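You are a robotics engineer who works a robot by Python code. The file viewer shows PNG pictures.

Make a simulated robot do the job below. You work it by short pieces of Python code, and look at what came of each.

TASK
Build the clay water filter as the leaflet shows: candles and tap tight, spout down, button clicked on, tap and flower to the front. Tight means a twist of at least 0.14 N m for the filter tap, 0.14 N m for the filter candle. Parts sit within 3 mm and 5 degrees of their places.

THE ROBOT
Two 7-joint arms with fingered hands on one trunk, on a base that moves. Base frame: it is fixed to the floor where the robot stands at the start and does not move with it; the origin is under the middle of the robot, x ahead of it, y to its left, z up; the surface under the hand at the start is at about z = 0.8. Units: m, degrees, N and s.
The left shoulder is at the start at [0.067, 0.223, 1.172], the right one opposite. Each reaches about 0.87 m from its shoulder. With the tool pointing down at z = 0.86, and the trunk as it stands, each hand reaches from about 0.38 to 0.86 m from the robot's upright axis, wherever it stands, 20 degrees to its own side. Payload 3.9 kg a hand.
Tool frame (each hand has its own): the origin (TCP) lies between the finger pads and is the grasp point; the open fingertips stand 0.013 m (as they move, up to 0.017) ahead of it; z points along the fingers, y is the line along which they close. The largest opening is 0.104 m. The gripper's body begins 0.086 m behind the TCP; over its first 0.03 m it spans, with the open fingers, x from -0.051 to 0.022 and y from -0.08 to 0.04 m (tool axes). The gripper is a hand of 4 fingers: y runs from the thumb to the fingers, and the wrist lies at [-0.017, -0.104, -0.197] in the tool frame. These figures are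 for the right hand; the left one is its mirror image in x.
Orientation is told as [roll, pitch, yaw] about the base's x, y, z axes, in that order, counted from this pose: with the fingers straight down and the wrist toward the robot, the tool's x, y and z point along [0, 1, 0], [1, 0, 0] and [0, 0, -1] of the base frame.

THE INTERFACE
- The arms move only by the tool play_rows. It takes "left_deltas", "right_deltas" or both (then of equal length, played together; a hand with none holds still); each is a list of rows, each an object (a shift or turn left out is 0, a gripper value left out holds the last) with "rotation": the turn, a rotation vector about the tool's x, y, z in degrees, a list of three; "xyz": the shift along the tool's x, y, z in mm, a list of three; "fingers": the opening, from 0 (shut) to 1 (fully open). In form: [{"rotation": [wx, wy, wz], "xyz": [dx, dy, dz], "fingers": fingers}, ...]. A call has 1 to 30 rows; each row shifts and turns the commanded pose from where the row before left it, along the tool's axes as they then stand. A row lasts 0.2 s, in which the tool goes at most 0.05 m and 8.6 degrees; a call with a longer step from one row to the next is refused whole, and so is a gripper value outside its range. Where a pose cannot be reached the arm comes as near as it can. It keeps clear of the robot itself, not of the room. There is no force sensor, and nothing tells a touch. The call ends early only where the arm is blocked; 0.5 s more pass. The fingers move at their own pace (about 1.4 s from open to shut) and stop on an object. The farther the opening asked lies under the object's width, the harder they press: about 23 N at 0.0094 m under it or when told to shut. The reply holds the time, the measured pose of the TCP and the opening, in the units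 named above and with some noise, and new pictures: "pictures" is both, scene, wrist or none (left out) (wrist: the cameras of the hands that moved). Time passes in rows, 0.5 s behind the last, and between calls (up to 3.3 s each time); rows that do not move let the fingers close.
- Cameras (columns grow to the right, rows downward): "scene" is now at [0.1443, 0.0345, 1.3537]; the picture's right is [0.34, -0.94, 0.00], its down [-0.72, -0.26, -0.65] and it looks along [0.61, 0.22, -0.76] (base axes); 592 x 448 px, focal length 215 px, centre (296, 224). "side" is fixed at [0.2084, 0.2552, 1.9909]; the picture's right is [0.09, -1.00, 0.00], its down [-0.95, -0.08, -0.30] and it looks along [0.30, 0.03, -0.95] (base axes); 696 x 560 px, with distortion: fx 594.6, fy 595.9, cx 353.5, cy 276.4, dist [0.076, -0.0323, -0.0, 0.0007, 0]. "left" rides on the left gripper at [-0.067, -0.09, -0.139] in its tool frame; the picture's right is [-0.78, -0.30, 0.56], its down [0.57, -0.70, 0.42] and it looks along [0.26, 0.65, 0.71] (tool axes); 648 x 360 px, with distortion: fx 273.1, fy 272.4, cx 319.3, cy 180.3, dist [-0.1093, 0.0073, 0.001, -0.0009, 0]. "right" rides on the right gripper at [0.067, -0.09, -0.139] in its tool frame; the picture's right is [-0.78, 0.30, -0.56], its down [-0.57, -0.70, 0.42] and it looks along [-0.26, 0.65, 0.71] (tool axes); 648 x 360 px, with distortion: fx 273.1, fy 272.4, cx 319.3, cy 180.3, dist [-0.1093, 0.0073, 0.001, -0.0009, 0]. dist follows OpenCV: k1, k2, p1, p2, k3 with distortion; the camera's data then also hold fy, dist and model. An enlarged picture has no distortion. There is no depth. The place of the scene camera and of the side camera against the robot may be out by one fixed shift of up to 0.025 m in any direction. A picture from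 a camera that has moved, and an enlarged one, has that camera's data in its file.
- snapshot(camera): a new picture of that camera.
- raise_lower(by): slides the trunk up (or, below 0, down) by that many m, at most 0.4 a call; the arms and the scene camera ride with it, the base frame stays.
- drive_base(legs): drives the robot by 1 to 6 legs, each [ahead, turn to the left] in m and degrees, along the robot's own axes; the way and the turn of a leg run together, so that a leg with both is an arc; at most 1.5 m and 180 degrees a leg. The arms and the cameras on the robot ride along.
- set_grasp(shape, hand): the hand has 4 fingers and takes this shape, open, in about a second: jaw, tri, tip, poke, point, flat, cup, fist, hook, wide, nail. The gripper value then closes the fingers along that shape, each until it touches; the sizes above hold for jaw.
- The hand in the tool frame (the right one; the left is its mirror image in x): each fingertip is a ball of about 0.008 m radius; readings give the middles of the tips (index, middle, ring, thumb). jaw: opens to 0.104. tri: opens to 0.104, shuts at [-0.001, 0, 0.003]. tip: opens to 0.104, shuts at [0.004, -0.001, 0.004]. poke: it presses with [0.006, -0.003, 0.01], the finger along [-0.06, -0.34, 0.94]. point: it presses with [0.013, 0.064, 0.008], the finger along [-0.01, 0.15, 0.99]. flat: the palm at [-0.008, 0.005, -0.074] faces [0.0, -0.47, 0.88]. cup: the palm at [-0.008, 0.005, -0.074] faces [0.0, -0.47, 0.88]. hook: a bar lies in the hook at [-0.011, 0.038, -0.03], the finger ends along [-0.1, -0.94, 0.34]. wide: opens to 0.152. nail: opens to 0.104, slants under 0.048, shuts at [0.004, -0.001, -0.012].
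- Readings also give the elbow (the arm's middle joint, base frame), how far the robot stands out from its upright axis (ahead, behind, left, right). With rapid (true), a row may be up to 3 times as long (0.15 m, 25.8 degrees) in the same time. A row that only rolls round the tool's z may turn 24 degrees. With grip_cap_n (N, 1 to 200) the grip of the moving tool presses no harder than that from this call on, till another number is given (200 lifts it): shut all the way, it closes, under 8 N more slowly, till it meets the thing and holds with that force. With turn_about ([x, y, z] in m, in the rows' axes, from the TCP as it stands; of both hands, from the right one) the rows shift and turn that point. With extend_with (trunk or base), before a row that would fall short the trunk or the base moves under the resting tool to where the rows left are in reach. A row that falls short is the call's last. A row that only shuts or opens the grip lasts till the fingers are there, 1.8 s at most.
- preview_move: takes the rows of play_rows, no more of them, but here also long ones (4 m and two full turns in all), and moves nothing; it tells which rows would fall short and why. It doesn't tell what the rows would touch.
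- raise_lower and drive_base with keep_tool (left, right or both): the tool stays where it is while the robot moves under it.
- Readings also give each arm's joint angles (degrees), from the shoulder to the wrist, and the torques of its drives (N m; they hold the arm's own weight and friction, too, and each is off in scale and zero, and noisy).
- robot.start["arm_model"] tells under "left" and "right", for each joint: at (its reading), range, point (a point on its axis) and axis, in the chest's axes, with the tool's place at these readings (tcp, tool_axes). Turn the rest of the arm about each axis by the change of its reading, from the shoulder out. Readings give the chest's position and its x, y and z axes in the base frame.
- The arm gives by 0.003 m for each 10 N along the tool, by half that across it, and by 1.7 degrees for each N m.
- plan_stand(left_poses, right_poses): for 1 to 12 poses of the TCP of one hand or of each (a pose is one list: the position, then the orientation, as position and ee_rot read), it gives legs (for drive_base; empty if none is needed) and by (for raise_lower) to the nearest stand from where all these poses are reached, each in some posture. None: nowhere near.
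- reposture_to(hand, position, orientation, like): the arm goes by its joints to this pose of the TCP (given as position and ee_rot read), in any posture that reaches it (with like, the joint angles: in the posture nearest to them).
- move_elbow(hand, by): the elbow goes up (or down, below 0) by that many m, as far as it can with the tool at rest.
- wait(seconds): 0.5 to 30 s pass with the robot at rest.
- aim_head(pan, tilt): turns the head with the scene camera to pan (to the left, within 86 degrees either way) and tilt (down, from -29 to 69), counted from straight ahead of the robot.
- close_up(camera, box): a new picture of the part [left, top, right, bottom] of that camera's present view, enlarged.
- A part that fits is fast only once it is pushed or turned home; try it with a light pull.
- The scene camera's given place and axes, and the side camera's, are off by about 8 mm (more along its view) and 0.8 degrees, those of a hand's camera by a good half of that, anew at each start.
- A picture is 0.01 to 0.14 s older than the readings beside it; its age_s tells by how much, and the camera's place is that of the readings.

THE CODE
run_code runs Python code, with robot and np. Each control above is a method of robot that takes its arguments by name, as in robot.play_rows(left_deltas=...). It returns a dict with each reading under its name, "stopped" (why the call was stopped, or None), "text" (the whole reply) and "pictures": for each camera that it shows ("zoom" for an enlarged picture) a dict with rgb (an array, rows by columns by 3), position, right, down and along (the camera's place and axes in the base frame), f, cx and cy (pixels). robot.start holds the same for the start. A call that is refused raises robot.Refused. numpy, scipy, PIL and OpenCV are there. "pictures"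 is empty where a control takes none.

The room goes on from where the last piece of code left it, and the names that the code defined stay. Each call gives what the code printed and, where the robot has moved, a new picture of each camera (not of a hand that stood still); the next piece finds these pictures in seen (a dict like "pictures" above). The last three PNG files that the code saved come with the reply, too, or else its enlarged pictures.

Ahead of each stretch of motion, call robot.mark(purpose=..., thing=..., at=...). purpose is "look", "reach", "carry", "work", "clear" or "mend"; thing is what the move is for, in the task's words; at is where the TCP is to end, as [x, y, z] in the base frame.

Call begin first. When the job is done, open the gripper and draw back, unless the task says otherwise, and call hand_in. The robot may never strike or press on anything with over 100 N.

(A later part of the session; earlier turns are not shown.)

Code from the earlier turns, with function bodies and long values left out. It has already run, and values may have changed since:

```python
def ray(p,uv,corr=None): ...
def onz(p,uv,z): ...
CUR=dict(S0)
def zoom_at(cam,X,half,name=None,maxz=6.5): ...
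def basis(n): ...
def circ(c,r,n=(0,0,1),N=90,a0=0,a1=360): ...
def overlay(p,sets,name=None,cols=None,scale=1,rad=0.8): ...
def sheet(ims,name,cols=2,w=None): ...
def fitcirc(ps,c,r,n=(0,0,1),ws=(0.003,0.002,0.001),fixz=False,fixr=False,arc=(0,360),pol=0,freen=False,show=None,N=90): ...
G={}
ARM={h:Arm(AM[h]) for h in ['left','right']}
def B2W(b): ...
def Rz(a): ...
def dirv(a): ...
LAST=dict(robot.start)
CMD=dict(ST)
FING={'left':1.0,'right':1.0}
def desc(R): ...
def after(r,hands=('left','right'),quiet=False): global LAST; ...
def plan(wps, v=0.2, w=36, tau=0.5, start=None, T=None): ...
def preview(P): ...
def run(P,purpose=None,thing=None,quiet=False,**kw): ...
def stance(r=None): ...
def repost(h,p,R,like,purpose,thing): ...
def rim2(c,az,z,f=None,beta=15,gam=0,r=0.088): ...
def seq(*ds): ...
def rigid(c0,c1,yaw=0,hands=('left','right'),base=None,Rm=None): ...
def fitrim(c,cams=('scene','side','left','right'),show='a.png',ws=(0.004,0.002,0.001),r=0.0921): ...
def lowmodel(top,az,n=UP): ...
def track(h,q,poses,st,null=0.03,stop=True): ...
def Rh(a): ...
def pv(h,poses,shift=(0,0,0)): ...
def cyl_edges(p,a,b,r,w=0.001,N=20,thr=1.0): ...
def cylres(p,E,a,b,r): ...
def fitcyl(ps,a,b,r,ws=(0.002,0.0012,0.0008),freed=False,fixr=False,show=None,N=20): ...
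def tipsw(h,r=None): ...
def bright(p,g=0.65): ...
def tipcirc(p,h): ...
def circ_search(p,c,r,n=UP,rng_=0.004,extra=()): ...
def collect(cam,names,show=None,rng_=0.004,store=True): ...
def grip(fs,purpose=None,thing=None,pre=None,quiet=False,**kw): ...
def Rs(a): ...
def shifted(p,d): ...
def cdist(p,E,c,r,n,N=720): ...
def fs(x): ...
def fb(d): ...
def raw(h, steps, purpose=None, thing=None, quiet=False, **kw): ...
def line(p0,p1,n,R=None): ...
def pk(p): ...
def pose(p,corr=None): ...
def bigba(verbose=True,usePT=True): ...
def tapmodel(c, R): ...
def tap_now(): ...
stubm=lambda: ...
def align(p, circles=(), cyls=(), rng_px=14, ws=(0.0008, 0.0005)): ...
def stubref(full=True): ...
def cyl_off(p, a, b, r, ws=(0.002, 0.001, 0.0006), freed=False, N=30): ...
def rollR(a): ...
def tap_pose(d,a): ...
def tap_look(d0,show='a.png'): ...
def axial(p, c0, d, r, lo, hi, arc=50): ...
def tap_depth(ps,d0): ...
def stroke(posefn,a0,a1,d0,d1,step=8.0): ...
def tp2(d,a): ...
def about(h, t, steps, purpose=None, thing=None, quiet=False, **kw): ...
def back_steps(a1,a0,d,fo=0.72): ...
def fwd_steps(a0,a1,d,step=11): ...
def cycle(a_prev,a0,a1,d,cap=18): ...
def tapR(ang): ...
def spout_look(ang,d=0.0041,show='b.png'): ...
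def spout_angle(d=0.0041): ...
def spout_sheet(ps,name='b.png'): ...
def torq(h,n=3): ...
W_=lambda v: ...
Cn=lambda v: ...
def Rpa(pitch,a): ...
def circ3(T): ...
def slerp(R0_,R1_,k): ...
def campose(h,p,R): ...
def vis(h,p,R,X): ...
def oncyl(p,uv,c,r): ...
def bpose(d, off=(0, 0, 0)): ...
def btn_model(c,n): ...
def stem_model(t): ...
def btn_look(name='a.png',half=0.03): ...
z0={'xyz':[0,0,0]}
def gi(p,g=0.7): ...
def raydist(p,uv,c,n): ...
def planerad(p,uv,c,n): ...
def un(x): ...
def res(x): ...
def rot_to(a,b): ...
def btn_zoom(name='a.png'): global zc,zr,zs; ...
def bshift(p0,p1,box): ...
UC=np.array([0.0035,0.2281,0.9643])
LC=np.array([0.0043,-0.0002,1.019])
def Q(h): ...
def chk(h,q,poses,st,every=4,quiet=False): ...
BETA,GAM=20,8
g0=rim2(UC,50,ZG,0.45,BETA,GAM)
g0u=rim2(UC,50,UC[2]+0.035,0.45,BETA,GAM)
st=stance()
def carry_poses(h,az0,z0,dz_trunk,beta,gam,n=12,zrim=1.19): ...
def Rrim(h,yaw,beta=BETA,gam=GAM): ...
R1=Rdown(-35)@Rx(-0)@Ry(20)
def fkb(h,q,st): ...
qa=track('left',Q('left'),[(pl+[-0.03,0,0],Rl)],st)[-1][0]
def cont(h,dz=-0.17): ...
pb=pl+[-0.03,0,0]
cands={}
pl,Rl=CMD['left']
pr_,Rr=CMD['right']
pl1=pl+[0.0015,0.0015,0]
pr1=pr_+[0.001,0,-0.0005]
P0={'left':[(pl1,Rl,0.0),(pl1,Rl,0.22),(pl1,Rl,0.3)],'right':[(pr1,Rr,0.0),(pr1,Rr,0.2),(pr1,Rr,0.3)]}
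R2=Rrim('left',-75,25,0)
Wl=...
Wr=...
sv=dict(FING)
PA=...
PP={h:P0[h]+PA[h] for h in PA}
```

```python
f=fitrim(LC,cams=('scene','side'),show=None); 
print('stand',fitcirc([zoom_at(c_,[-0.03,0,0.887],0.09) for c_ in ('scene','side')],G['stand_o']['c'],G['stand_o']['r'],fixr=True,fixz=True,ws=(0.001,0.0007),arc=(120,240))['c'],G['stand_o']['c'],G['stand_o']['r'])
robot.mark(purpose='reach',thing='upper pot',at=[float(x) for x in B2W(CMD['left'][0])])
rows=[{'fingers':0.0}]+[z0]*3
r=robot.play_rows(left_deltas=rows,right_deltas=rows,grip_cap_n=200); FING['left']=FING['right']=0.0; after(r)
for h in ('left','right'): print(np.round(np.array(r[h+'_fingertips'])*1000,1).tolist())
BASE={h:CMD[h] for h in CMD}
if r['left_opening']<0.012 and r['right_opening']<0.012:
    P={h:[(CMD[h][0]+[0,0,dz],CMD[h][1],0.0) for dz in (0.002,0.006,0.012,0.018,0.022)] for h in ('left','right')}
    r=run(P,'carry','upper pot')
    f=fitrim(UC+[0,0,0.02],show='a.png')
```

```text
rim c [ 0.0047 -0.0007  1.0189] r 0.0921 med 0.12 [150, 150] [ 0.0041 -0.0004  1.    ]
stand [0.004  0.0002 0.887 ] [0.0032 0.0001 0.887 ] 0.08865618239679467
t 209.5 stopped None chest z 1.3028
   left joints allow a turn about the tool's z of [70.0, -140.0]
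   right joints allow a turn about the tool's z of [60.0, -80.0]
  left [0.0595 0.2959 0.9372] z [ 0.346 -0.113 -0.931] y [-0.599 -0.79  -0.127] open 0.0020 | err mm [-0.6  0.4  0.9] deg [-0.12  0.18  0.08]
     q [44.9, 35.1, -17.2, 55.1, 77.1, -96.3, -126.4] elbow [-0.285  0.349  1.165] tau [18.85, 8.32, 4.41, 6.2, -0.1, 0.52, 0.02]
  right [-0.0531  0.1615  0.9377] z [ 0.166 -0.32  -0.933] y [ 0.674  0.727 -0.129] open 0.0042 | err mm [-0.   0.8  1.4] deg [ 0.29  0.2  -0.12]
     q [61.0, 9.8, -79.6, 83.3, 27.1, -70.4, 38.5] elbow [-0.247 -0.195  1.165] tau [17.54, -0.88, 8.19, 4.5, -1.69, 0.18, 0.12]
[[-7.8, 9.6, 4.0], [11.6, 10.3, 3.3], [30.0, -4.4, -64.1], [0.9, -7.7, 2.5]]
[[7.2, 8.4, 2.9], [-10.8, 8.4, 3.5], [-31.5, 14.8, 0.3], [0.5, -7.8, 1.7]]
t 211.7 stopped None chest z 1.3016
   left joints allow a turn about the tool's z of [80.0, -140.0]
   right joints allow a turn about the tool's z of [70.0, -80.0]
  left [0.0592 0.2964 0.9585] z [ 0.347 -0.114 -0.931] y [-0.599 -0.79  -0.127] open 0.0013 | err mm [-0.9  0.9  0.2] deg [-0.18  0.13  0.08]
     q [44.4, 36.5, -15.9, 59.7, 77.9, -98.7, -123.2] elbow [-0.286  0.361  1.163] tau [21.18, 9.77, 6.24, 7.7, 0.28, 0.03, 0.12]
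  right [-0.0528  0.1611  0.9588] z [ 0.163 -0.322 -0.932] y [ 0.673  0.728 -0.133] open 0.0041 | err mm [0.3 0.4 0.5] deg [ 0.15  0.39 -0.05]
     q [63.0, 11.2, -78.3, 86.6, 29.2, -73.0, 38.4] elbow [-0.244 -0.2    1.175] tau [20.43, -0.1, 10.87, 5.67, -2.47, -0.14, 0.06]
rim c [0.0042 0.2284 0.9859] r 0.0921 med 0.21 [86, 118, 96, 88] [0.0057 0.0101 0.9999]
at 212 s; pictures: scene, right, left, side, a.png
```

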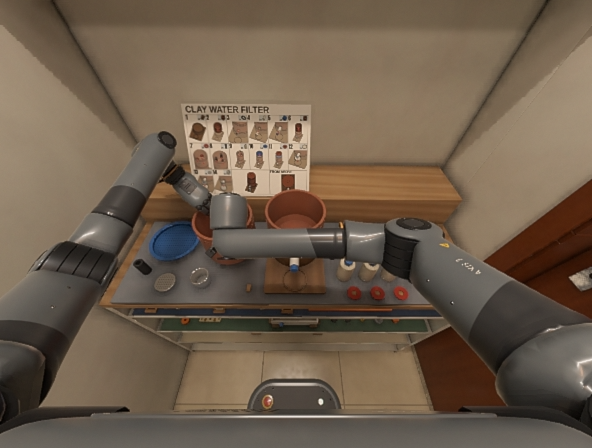

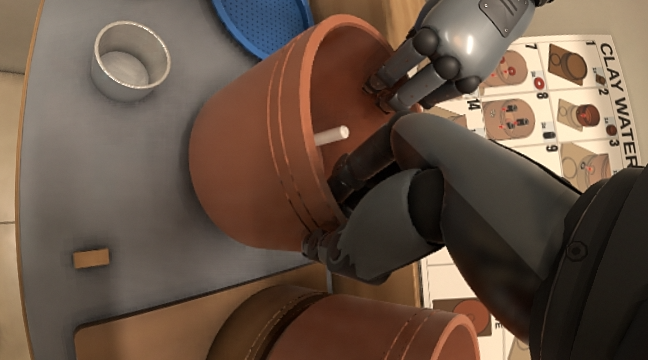

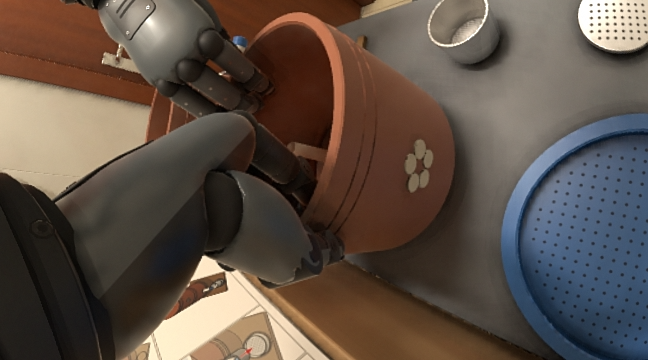

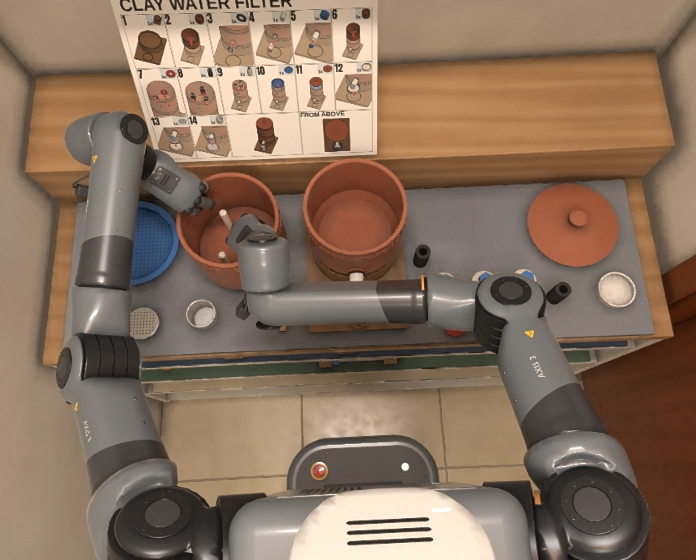

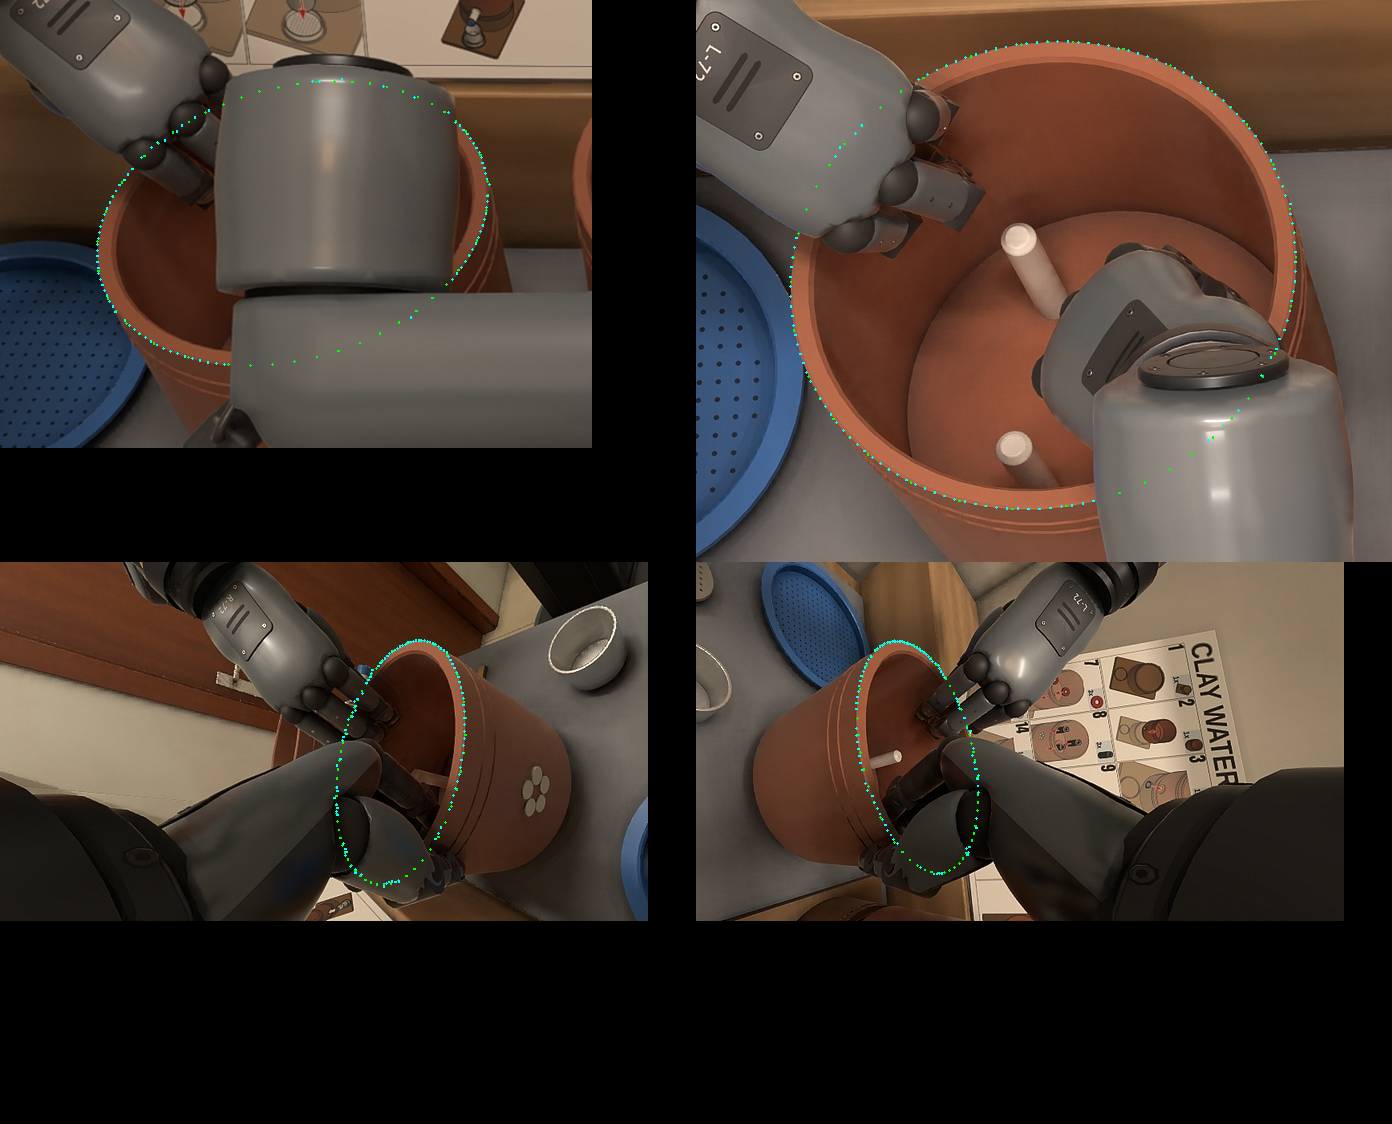

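```python
def trunk(by,purpose,thing,keep=None):
    h0='left' if keep!='left' else 'right'
    robot.mark(purpose=purpose,thing=thing,at=[float(x) for x in B2W(CMD[h0][0]+[0,0,by if keep!='both' else 0])])
    z0_=LAST['chest position'][2]; r=robot.raise_lower(by=by,**({'keep_tool':keep} if keep else {}))
    for h in ('left','right'):
        if keep not in (h,'both'): CMD[h]=(CMD[h][0]+[0,0,by],CMD[h][1])
    after(r); return r
r=trunk(0.165,'carry','upper pot')
C0=UC+[0,0,0.187]; BASE={h:CMD[h] for h in CMD}; LC=np.array([0.0044,-0.0004,1.019])
ZH=1.019+0.152+0.006
def pot(c,yaw): 
    d=rigid(C0,np.array(c),yaw,base=BASE); return {h:(*d[h],0.0) for h in d}
W=[pot([UC[0],UC[1],ZH+0.012],8),pot([0.004,0.12,ZH+0.016],45),pot([LC[0],LC[1]+0.005,ZH+0.014],88),pot([LC[0],LC[1],ZH],90)]
P=plan(seq(*W),v=[0.07,0.1,0.1,0.04],w=30,tau=0.6); print(len(P['left']),preview(P))
for h in P: chk(h,Q(h),P[h],stance(),every=6)
```

```text
t 214.3 stopped None chest z 1.4664
  left [0.0606 0.2968 1.1233] z [ 0.347 -0.111 -0.931] y [-0.598 -0.791 -0.129] open 0.0010 | err mm [0.5 1.3 0. ] deg [-0.07  0.11  0.14]
     q [44.2, 36.3, -15.5, 59.7, 77.4, -98.8, -123.3] elbow [-0.286  0.359  1.329] tau [21.67, 10.29, 6.23, 8.01, 0.21, -0.06, 0.14]
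  right [-0.052   0.1613  1.1227] z [ 0.162 -0.322 -0.933] y [ 0.672  0.728 -0.135] open 0.0036 | err mm [ 1.1  0.6 -0.6] deg [0.14 0.51 0.  ]
     q [62.8, 11.2, -78.3, 86.6, 29.1, -72.9, 38.3] elbow [-0.242 -0.2    1.342] tau [21.77, 0.63, 10.81, 4.69, -2.43, -0.4, -0.03]
23 every row is in reach
   l 0 [  45.   37.  -16.   58.   78.  -98. -124.] e 0.0000 elbow [-0.29  0.35  1.33]
   l 6 [ 31.  43. -14.  88.  78. -88. -90.] e 0.0000 elbow [-0.34  0.39  1.3 ]
   l 12 [ 20.  40. -22. 114.  51. -77. -41.] e 0.0000 elbow [-0.39  0.39  1.26]
   l 18 [ 23.  26. -40. 118.  14. -87.   4.] e 0.0000 elbow [-0.38  0.32  1.23]
   l 22 [ 23.  23. -44. 115.   8. -89.  11.] e 0.0000 elbow [-0.37  0.3   1.22]
left worst err 0.0000 margin 16.66
   r 0 [ 63.  10. -78.  85.  29. -73.  38.] e 0.0000 elbow [-0.24 -0.2   1.34]
   r 6 [ 65.  26. -74.  96.  43. -61.  12.] e 0.0000 elbow [-0.23 -0.27  1.37]
   r 12 [ 67.  41. -70.  93.  82. -51. -47.] e 0.0000 elbow [-0.24 -0.34  1.41]
   r 18 [  68.   34.  -61.   66.  106.  -73. -103.] e 0.0000 elbow [-0.23 -0.31  1.41]
   r 22 [  69.   31.  -59.   58.  106.  -78. -112.] e 0.0000 elbow [-0.22 -0.29  1.4 ]
right worst err 0.0000 margin 33.49
at 214 s; pictures: scene, right, left, side
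```

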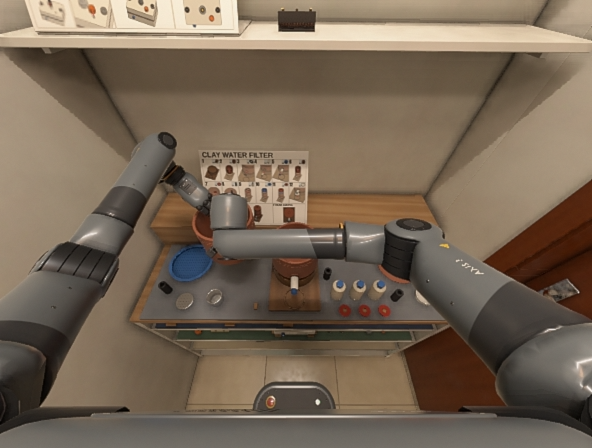

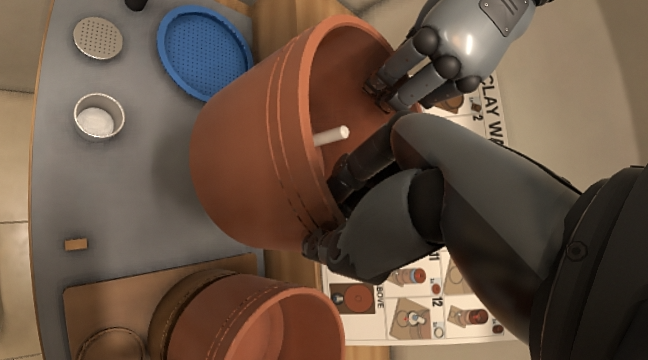

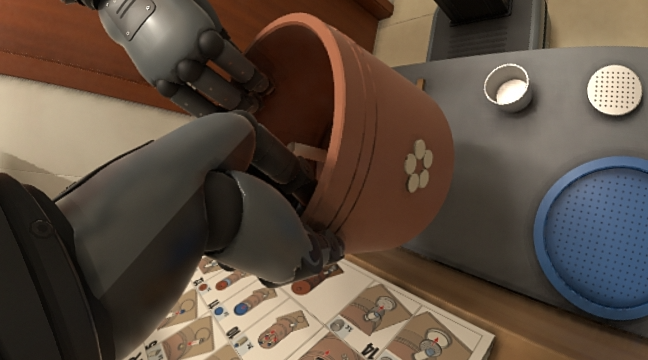

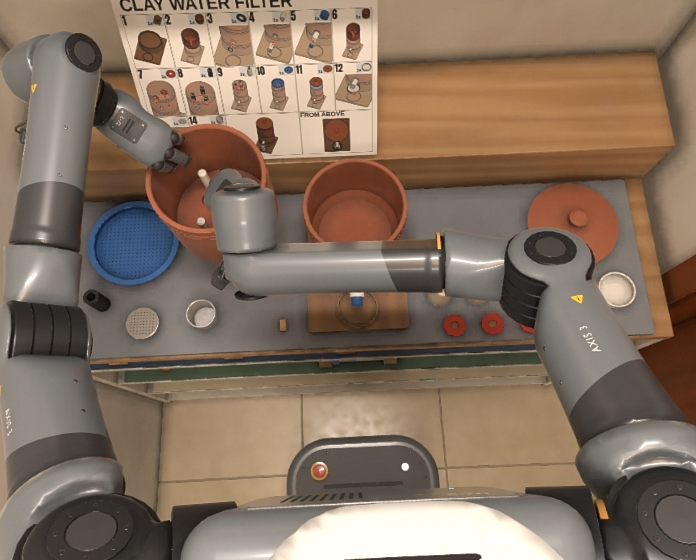

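```python
p=CUR['scene']; o,d=ray(p,(350,24)); Xb=o+d[0]*(0.335-o[0])/d[0][0]; print('shelf back',Xb,'front',onz(p,(350,41),Xb[2]),'cam',o)
r=run(P,'carry','upper pot')
f=fitrim([LC[0],LC[1],ZH],show='a.png')
def pegpos(c,yaw=0,dz=0.069): return [np.array(c)+0.05*dirv(a+yaw)-[0,0,dz] for a in (0,120,240)]
ps=[zoom_at(c_,[-0.08,0.0,1.05],0.06) for c_ in ('scene','side','left')]+[zoom_at('right',[0.0,-0.09,1.03],0.06)]
sheet([overlay(bright(p,0.8),[circ(LC,0.0921,N=150),circ(f[0]-0.152*f[2],0.082,N=150),circ(f[0]-0.142*f[2],0.0921,N=150)]) for p in ps],'b.png')
```

```text
shelf back [ 0.335  -0.1443  1.5584] front [ 0.1286 -0.1107  1.5584] cam [-0.4458  0.0023  1.6563]
t 219.3 stopped None chest z 1.47
   left joints allow a turn about the tool's z of [220.0, -70.0]
   right joints allow a turn about the tool's z of [70.0, -90.0]
  left [-0.0601  0.0544  1.1511] z [ 0.112  0.345 -0.932] y [ 0.789 -0.601 -0.127] open 0.0007 | err mm [ 2.9 -1.7  2.1] deg [-0.24 -0.08 -0.  ]
     q [17.7, 13.1, -39.0, 113.5, 0.4, -89.7, 1.8] elbow [-0.399  0.263  1.204] tau [12.55, -2.16, 3.31, 10.1, -1.73, 0.43, 0.15]
  right [ 0.0736 -0.0594  1.1486] z [ 0.318  0.169 -0.933] y [-0.725  0.677 -0.124] open 0.0029 | err mm [ 1.8 -2.4 -0.4] deg [ 0.05  0.47 -0.33]
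     q [68.2, 31.7, -59.8, 59.1, 106.6, -77.7, -111.9] elbow [-0.226 -0.29   1.407] tau [26.86, 7.32, 9.34, 3.18, -0.64, 0.53, 0.12]
rim c [ 0.0073 -0.0013  1.1752] r 0.0921 med 0.22 [83, 106, 86, 61] [-0.0024 -0.0029  1.    ]
Traceback (most recent call last):
  File "code114", line 6, in <module>
    sheet([overlay(bright(p,0.8),[circ(LC,0.0921,N=150),circ(f[0]-0.152*f[2],0.082,N=150),circ(f[0]-0.142*f[2],0.0921,N=150)]) for p in ps],'b.png')
                                                             ~^^^
KeyError: 0
at 219 s; pictures: scene, right, left, side, a.png
```

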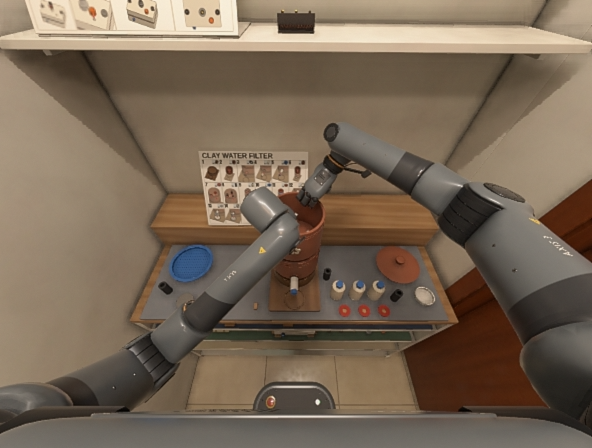

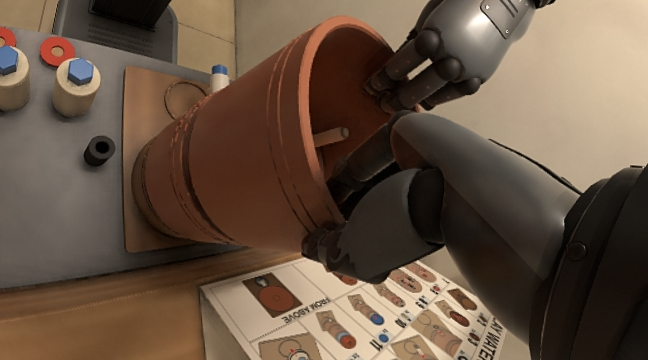

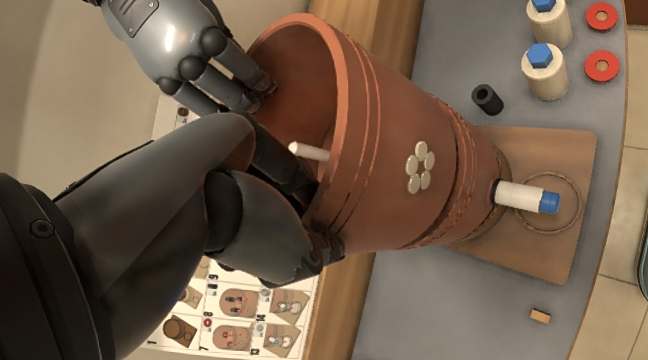

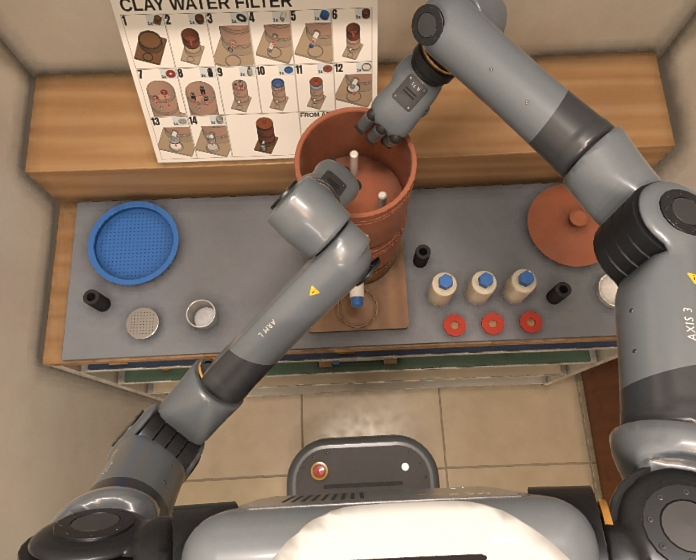

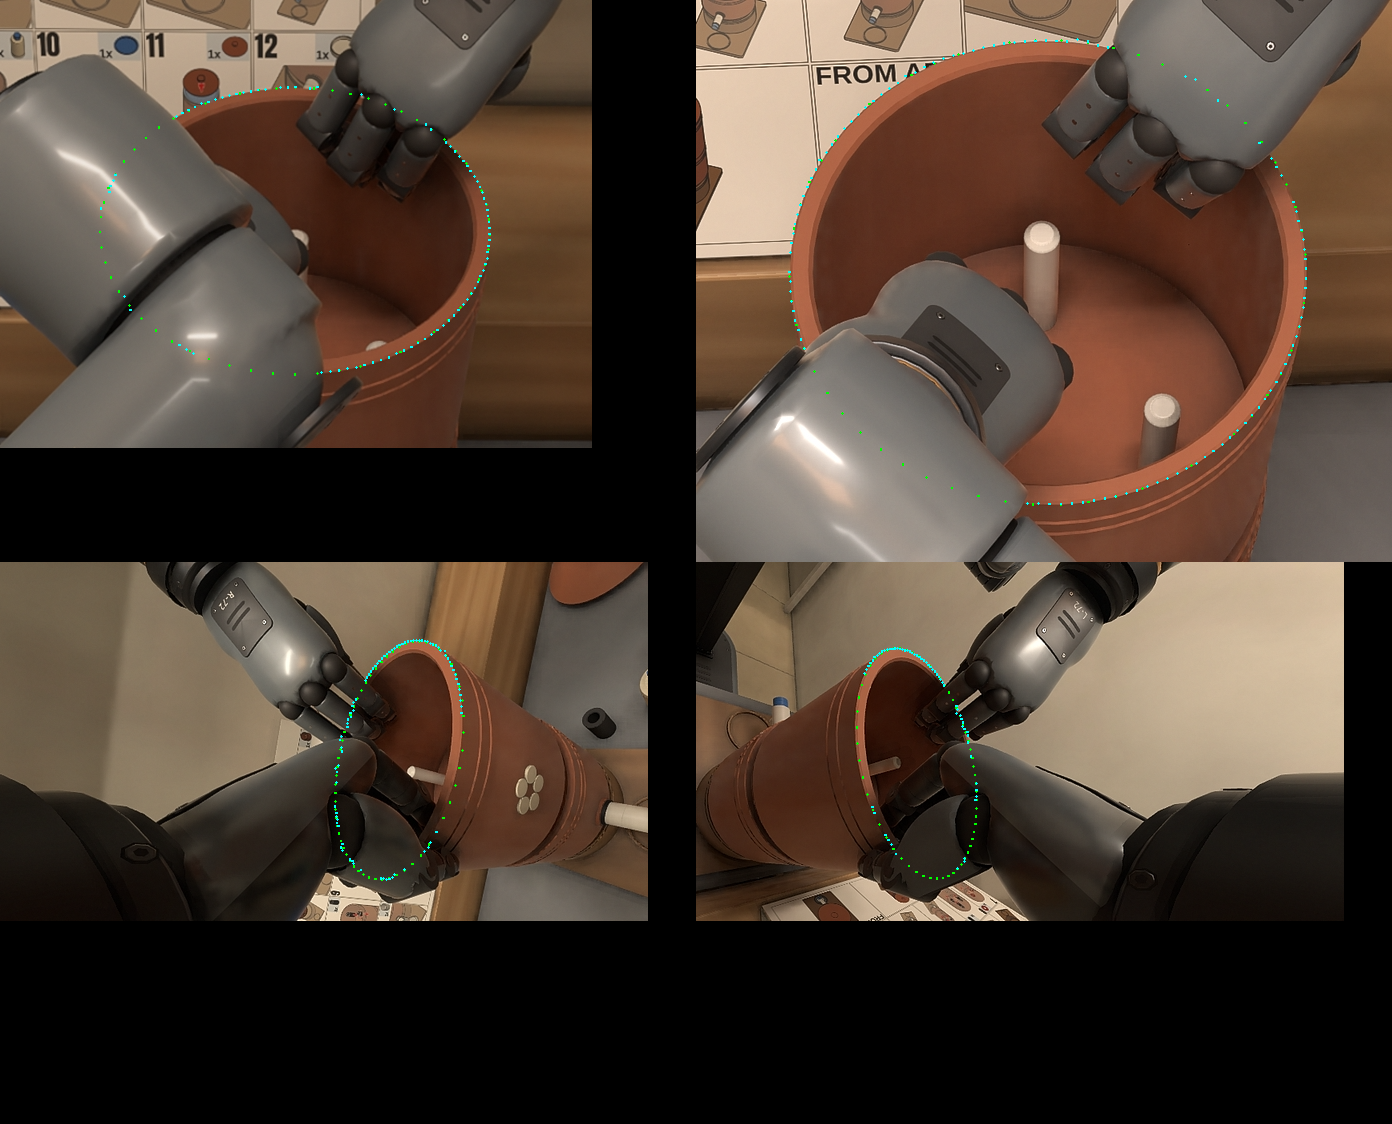

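```python
ps=[zoom_at('scene',[-0.06,-0.04,1.03],0.05),zoom_at('side',[-0.03,-0.07,1.03],0.05),zoom_at('left',[-0.07,0.02,1.02],0.07),zoom_at('right',[0.0,-0.07,1.02],0.07)]
sheet([overlay(bright(p,0.7),[circ(LC,0.0921,N=150),circ(f['c']-0.142*f['n'],0.0921,N=150)]) for p in ps],'b.png')
sheet([bright(p,0.7) for p in ps],'a.png')
```

```text
at 219 s; pictures: b.png, a.png
```

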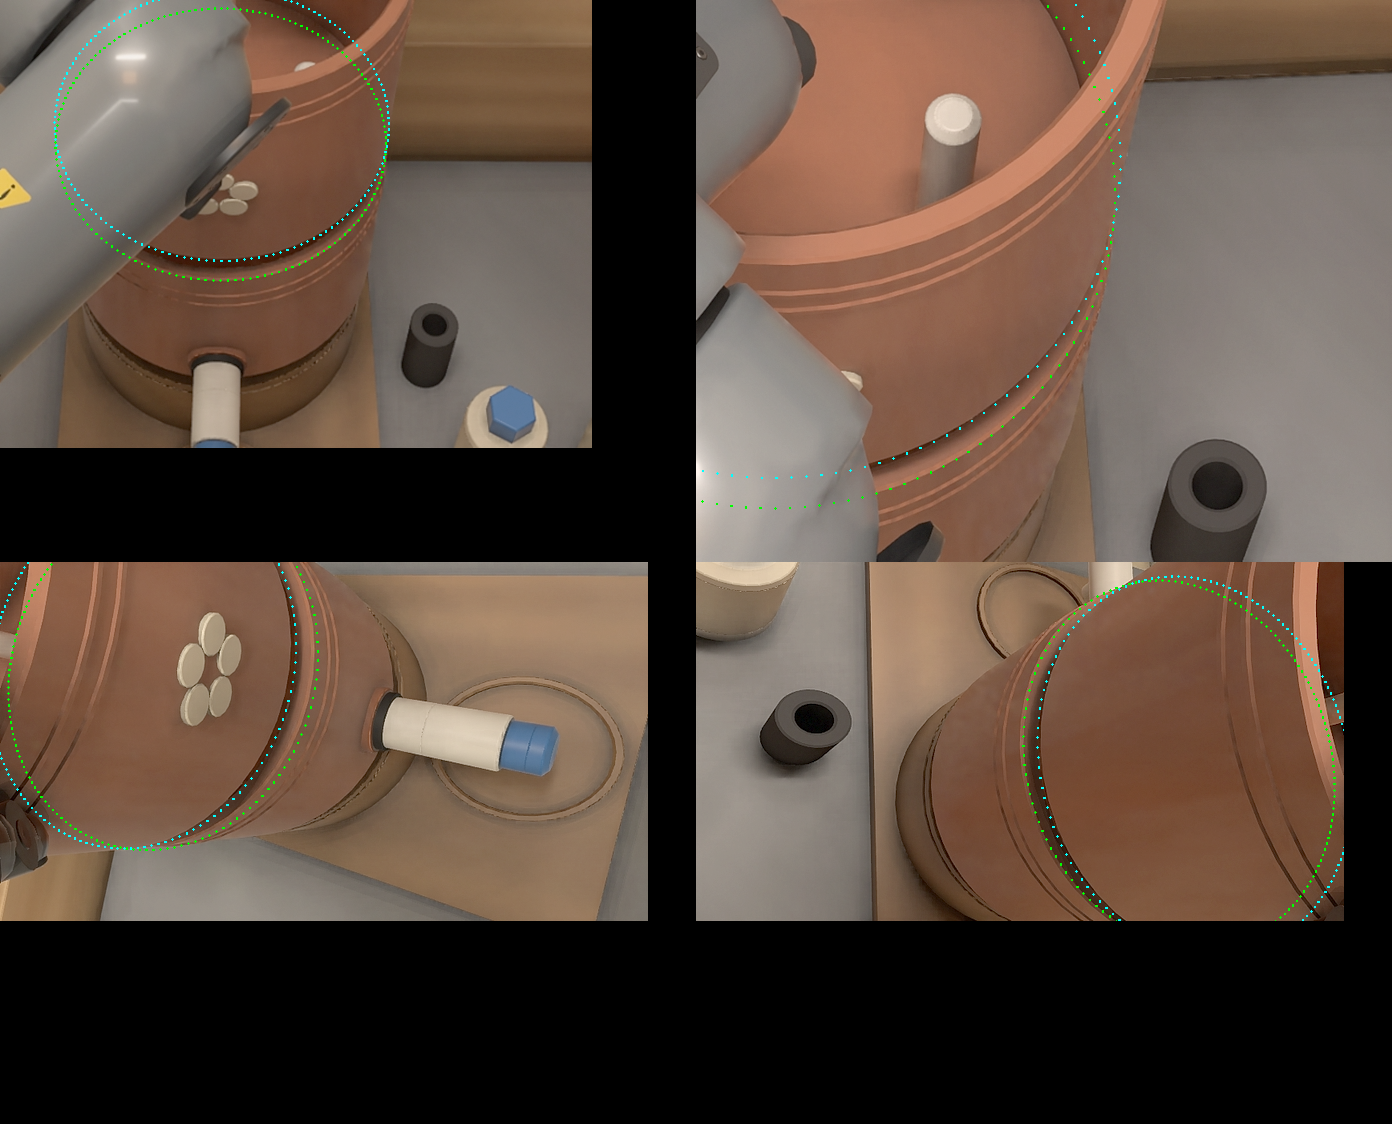

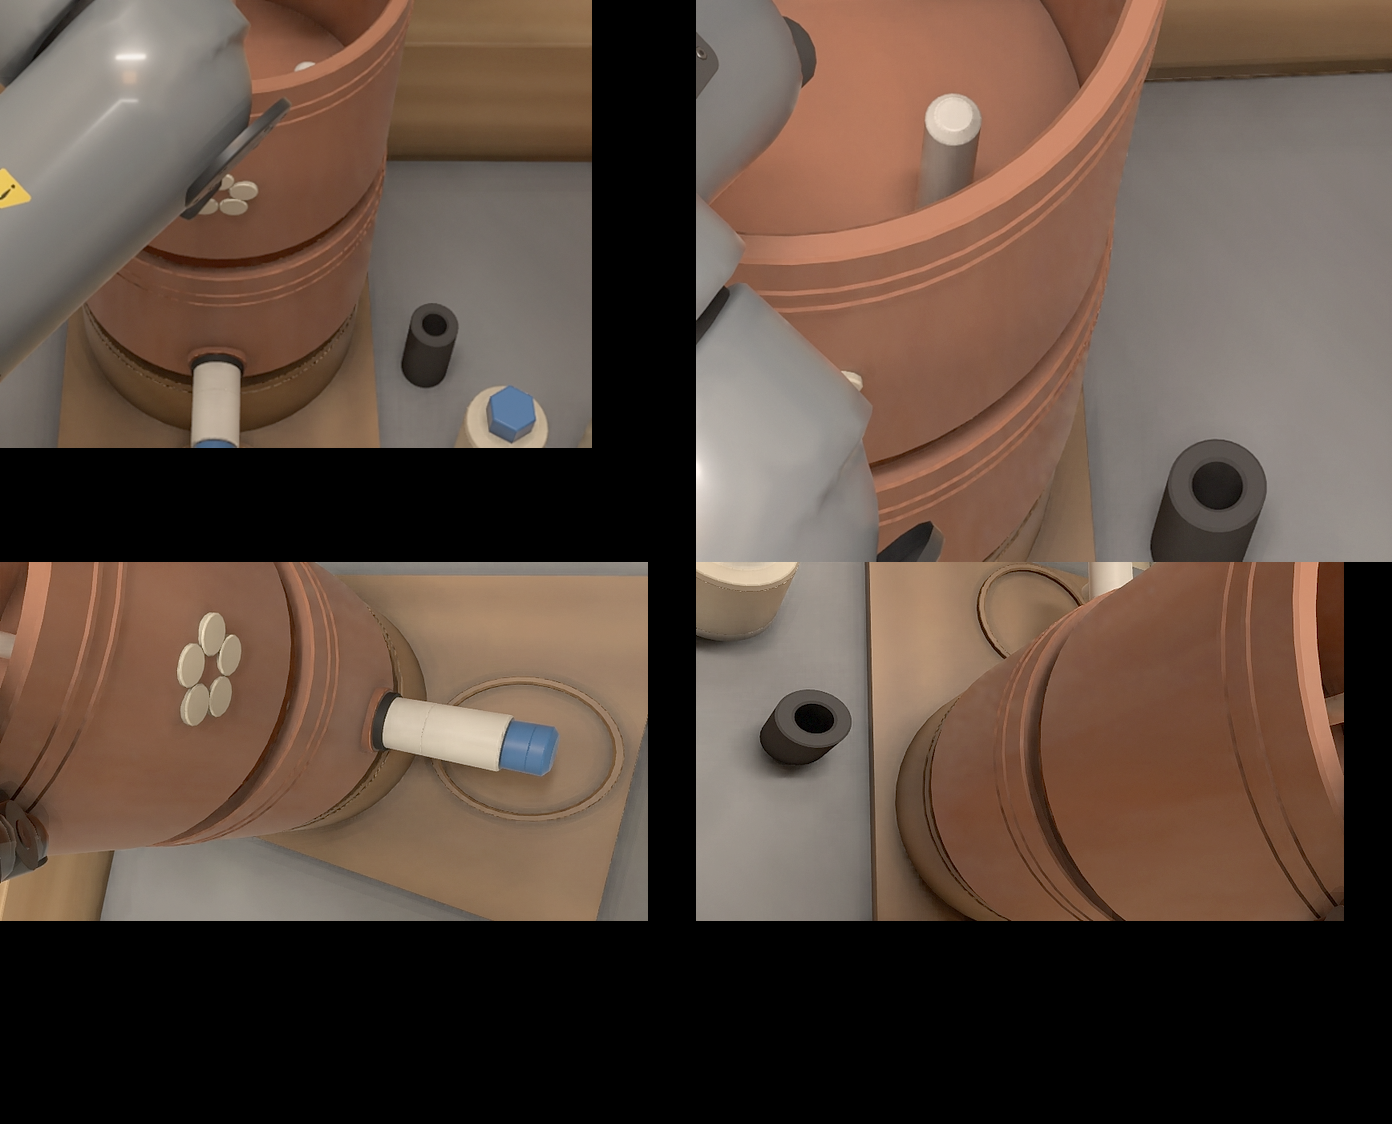

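```python
arcs=[(150,260),(200,280),(100,230),(215,330)]
print(basis(np.array([0,0,1.])))
def arcmap(a):  # bench azimuth range -> basis angle range
    u,v,n=basis(np.array([0,0,1.])); o=np.degrees(np.arctan2(u[1],u[0])); s=np.sign(np.cross(u,v)[2]); x=sorted([(a[0]-o)*s,(a[1]-o)*s]); return (x[0],x[1])
arcs2=[arcmap(a) for a in arcs]
fu=fitcirc(ps,f['c']-0.1405*f['n'],0.0921,ws=(0.002,0.0012,0.0008),fixr=True,arc=arcs2,show='a.png'); print(fu['c'],fu['med'])
fl=fitcirc(ps,LC,0.0921,ws=(0.001,0.0007),fixr=True,arc=arcs2,show='b.png'); print(fl['c'],fl['med'])
p=zoom_at('side',[0.02,-0.01,1.107],0.05)
for q in pegpos(f['c'])[::2]:
    g=fitcirc([p],q,0.0046,ws=(0.0015,0.0008),fixz=True,fixr=True); d=g['c']-f['c']; print(g['c'],np.degrees(np.arctan2(d[1],d[0])),np.hypot(*d[:2]))
overlay(p,[np.vstack([circ(q,0.0046,N=16) for q in pegpos(f['c'])])],'c.png');
```

```text
(array([1., 0., 0.]), array([0., 1., 0.]), array([0., 0., 1.]))
[ 0.0078 -0.0005  1.0352] 0.18883811841291698
[ 0.0045 -0.0005  1.019 ] 0.1262491330583068
[ 0.0581 -0.0014  1.1062] -0.07996980932904806 0.05080327310893222
[-0.0176 -0.0436  1.1062] -120.58305561231614 0.0491017509160973
at 219 s; pictures: a.png, b.png, c.png
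```

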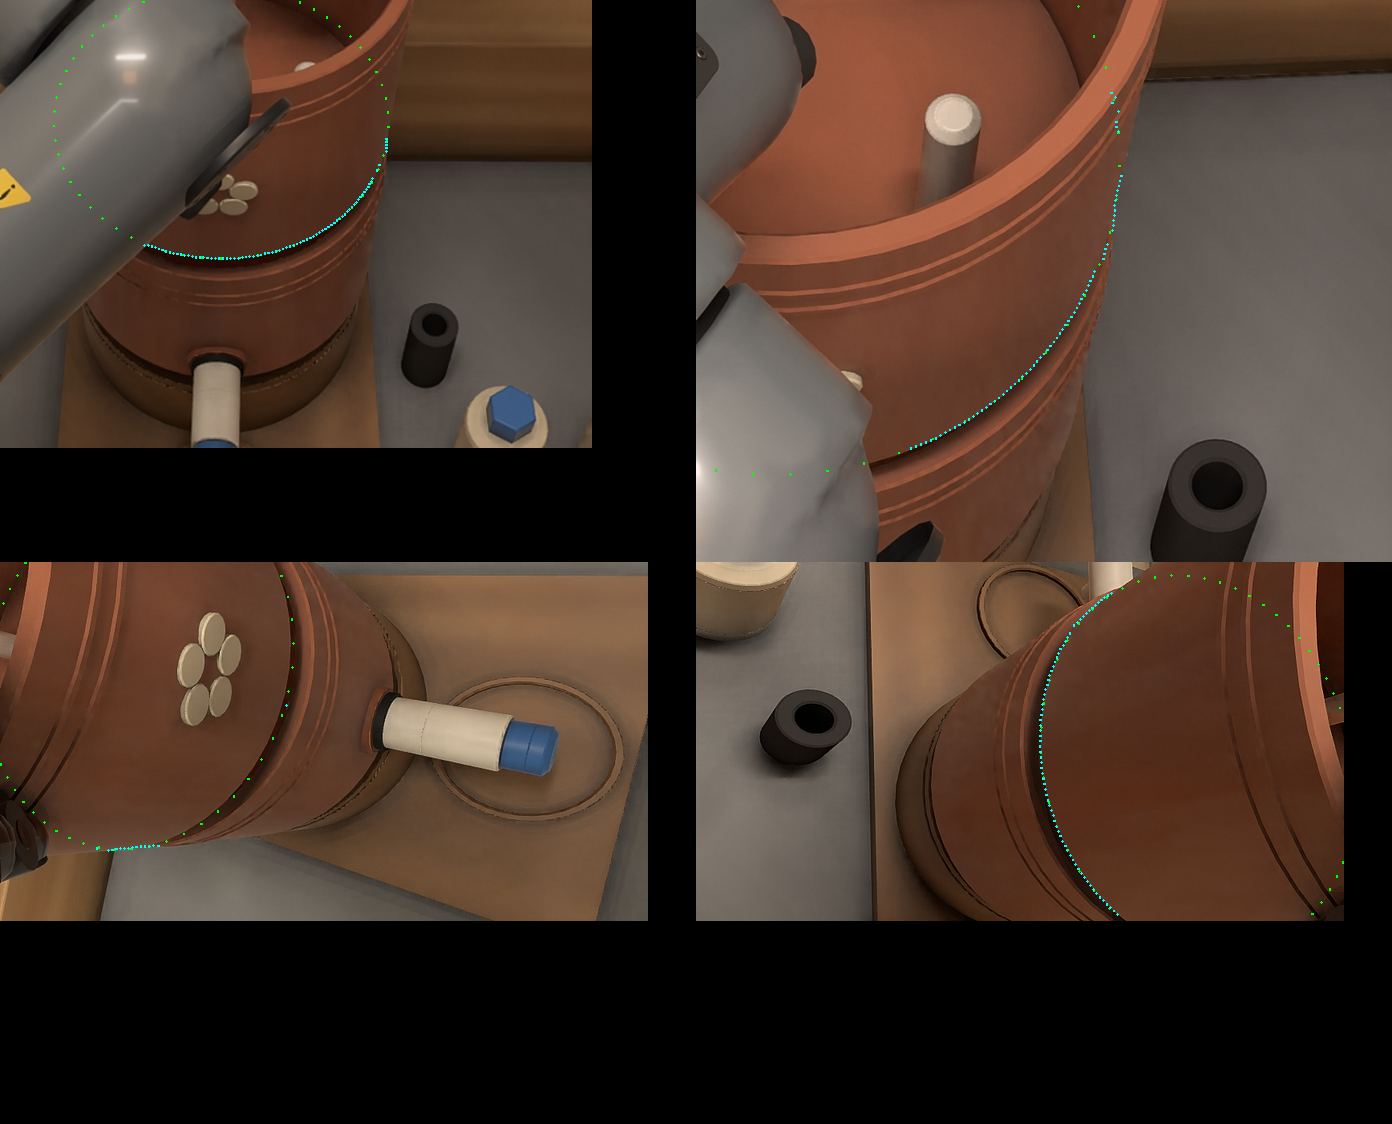

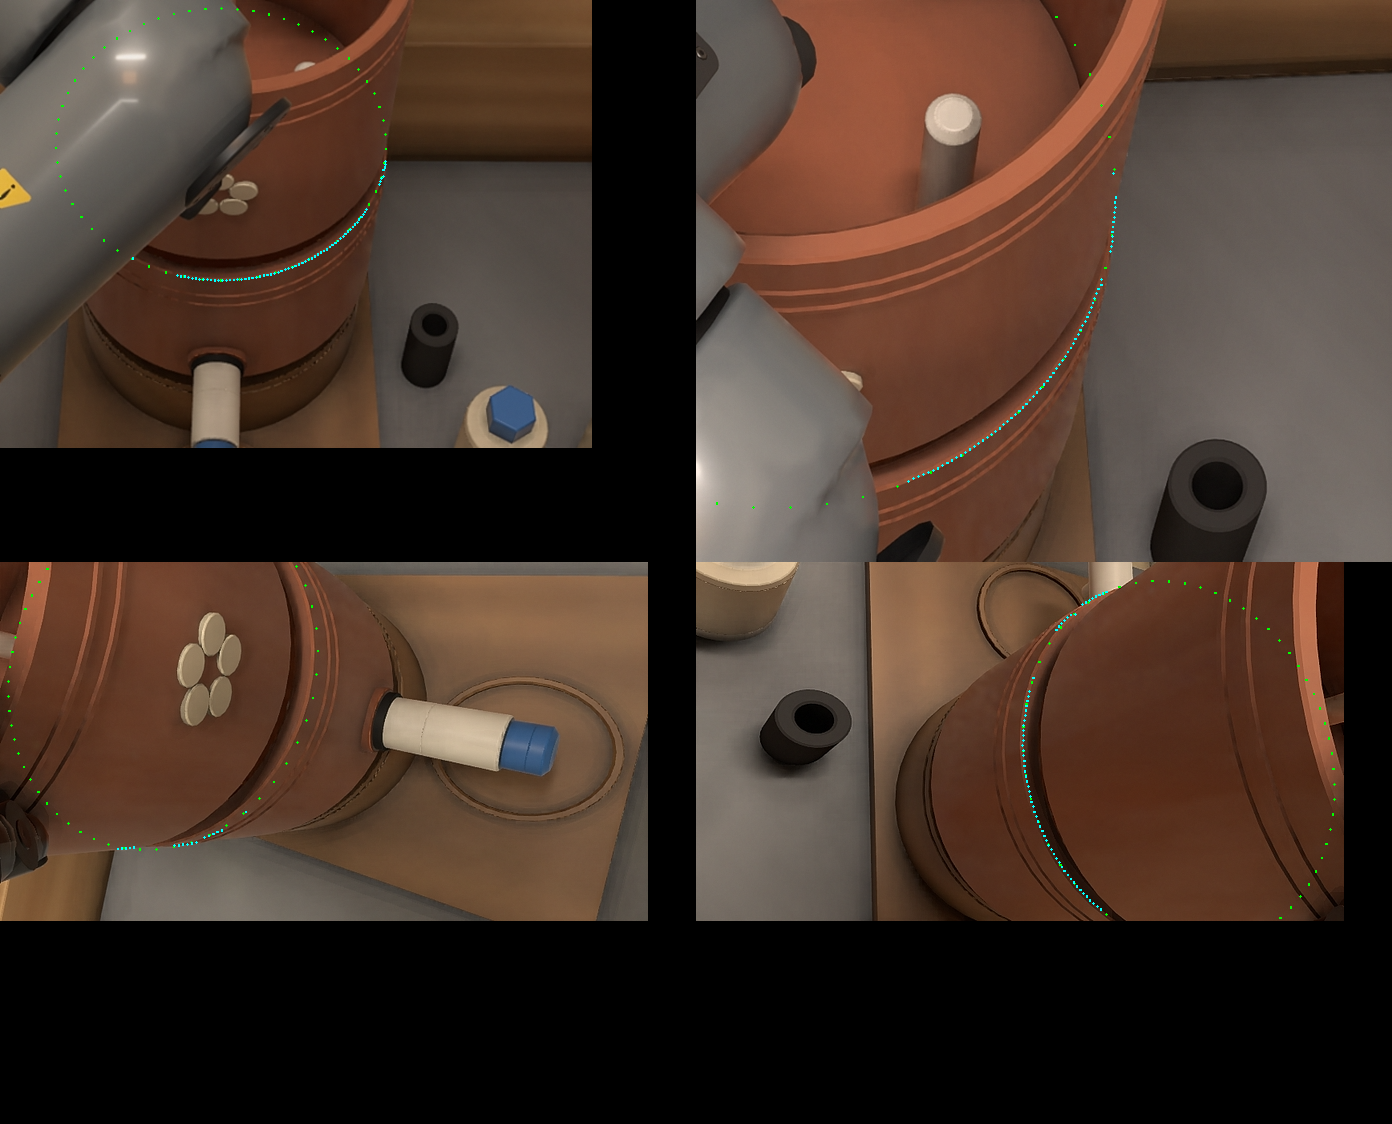

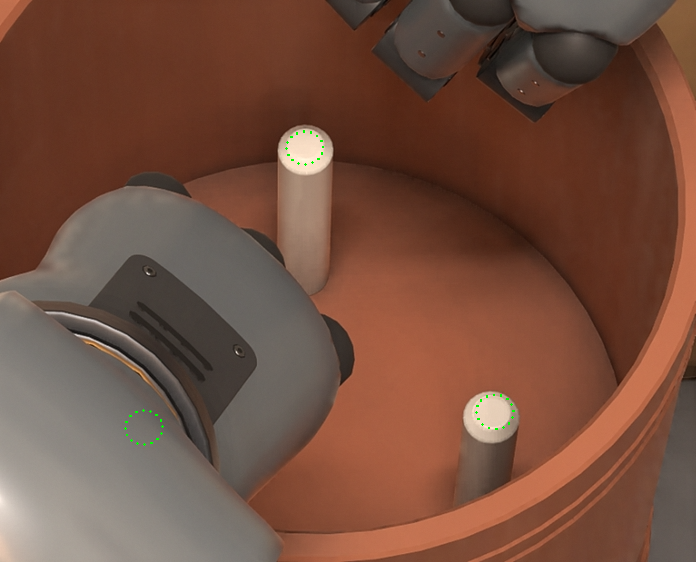

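```python
def both(ds,f=0.0):
    return {h:[(CMD[h][0]+np.array(d)*0.001,CMD[h][1],f) for d in ds] for h in ('left','right')}
r=run(both([(-1.2,0,0),(-2.6,0,-1),(-3.3,0,-3),(-3.3,0,-6),(-3.3,0,-9),(-3.3,0,-11.5),(-3.3,0,-12.5)]),'carry','upper pot')
f=fitrim([LC[0],LC[1],1.1627],show='a.png')
ps=[zoom_at('scene',[-0.06,-0.04,1.03],0.05),zoom_at('side',[-0.03,-0.07,1.03],0.05),zoom_at('left',[-0.07,0.02,1.02],0.07),zoom_at('right',[0.0,-0.07,1.02],0.07)]
fu=fitcirc(ps,f['c']-0.140*f['n'],0.0921,ws=(0.001,0.0008),fixr=True,arc=arcs2,show='b.png'); print(fu['c'],fu['med'])
```

```text
t 221.0 stopped None chest z 1.47
   left joints allow a turn about the tool's z of [220.0, -70.0]
   right joints allow a turn about the tool's z of [70.0, -90.0]
  left [-0.0649  0.0545  1.1377] z [ 0.112  0.342 -0.933] y [ 0.789 -0.601 -0.125] open 0.0007 | err mm [ 1.4 -1.7  1.2] deg [-0.43 -0.08 -0.01]
     q [16.2, 13.5, -39.8, 113.1, -0.4, -87.7, 2.3] elbow [-0.408  0.269  1.204] tau [12.46, -1.33, 3.63, 10.42, -1.75, 0.35, 0.07]
  right [ 0.0681 -0.0598  1.1373] z [ 0.316  0.172 -0.933] y [-0.727  0.676 -0.122] open 0.0029 | err mm [-0.4 -2.9  0.8] deg [ 0.18  0.52 -0.17]
     q [66.9, 31.4, -59.9, 59.2, 106.1, -77.0, -112.6] elbow [-0.225 -0.291  1.404] tau [27.58, 6.78, 9.79, 2.67, -0.75, 0.49, 0.13]
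rim c [ 0.0026 -0.0018  1.1635] r 0.0921 med 0.27 [83, 114, 87, 86] [-0.     -0.0109  0.9999]
[ 0.0027 -0.0011  1.0252] 0.27993835865129085
at 221 s; pictures: scene, right, left, side, a.png, b.png
```

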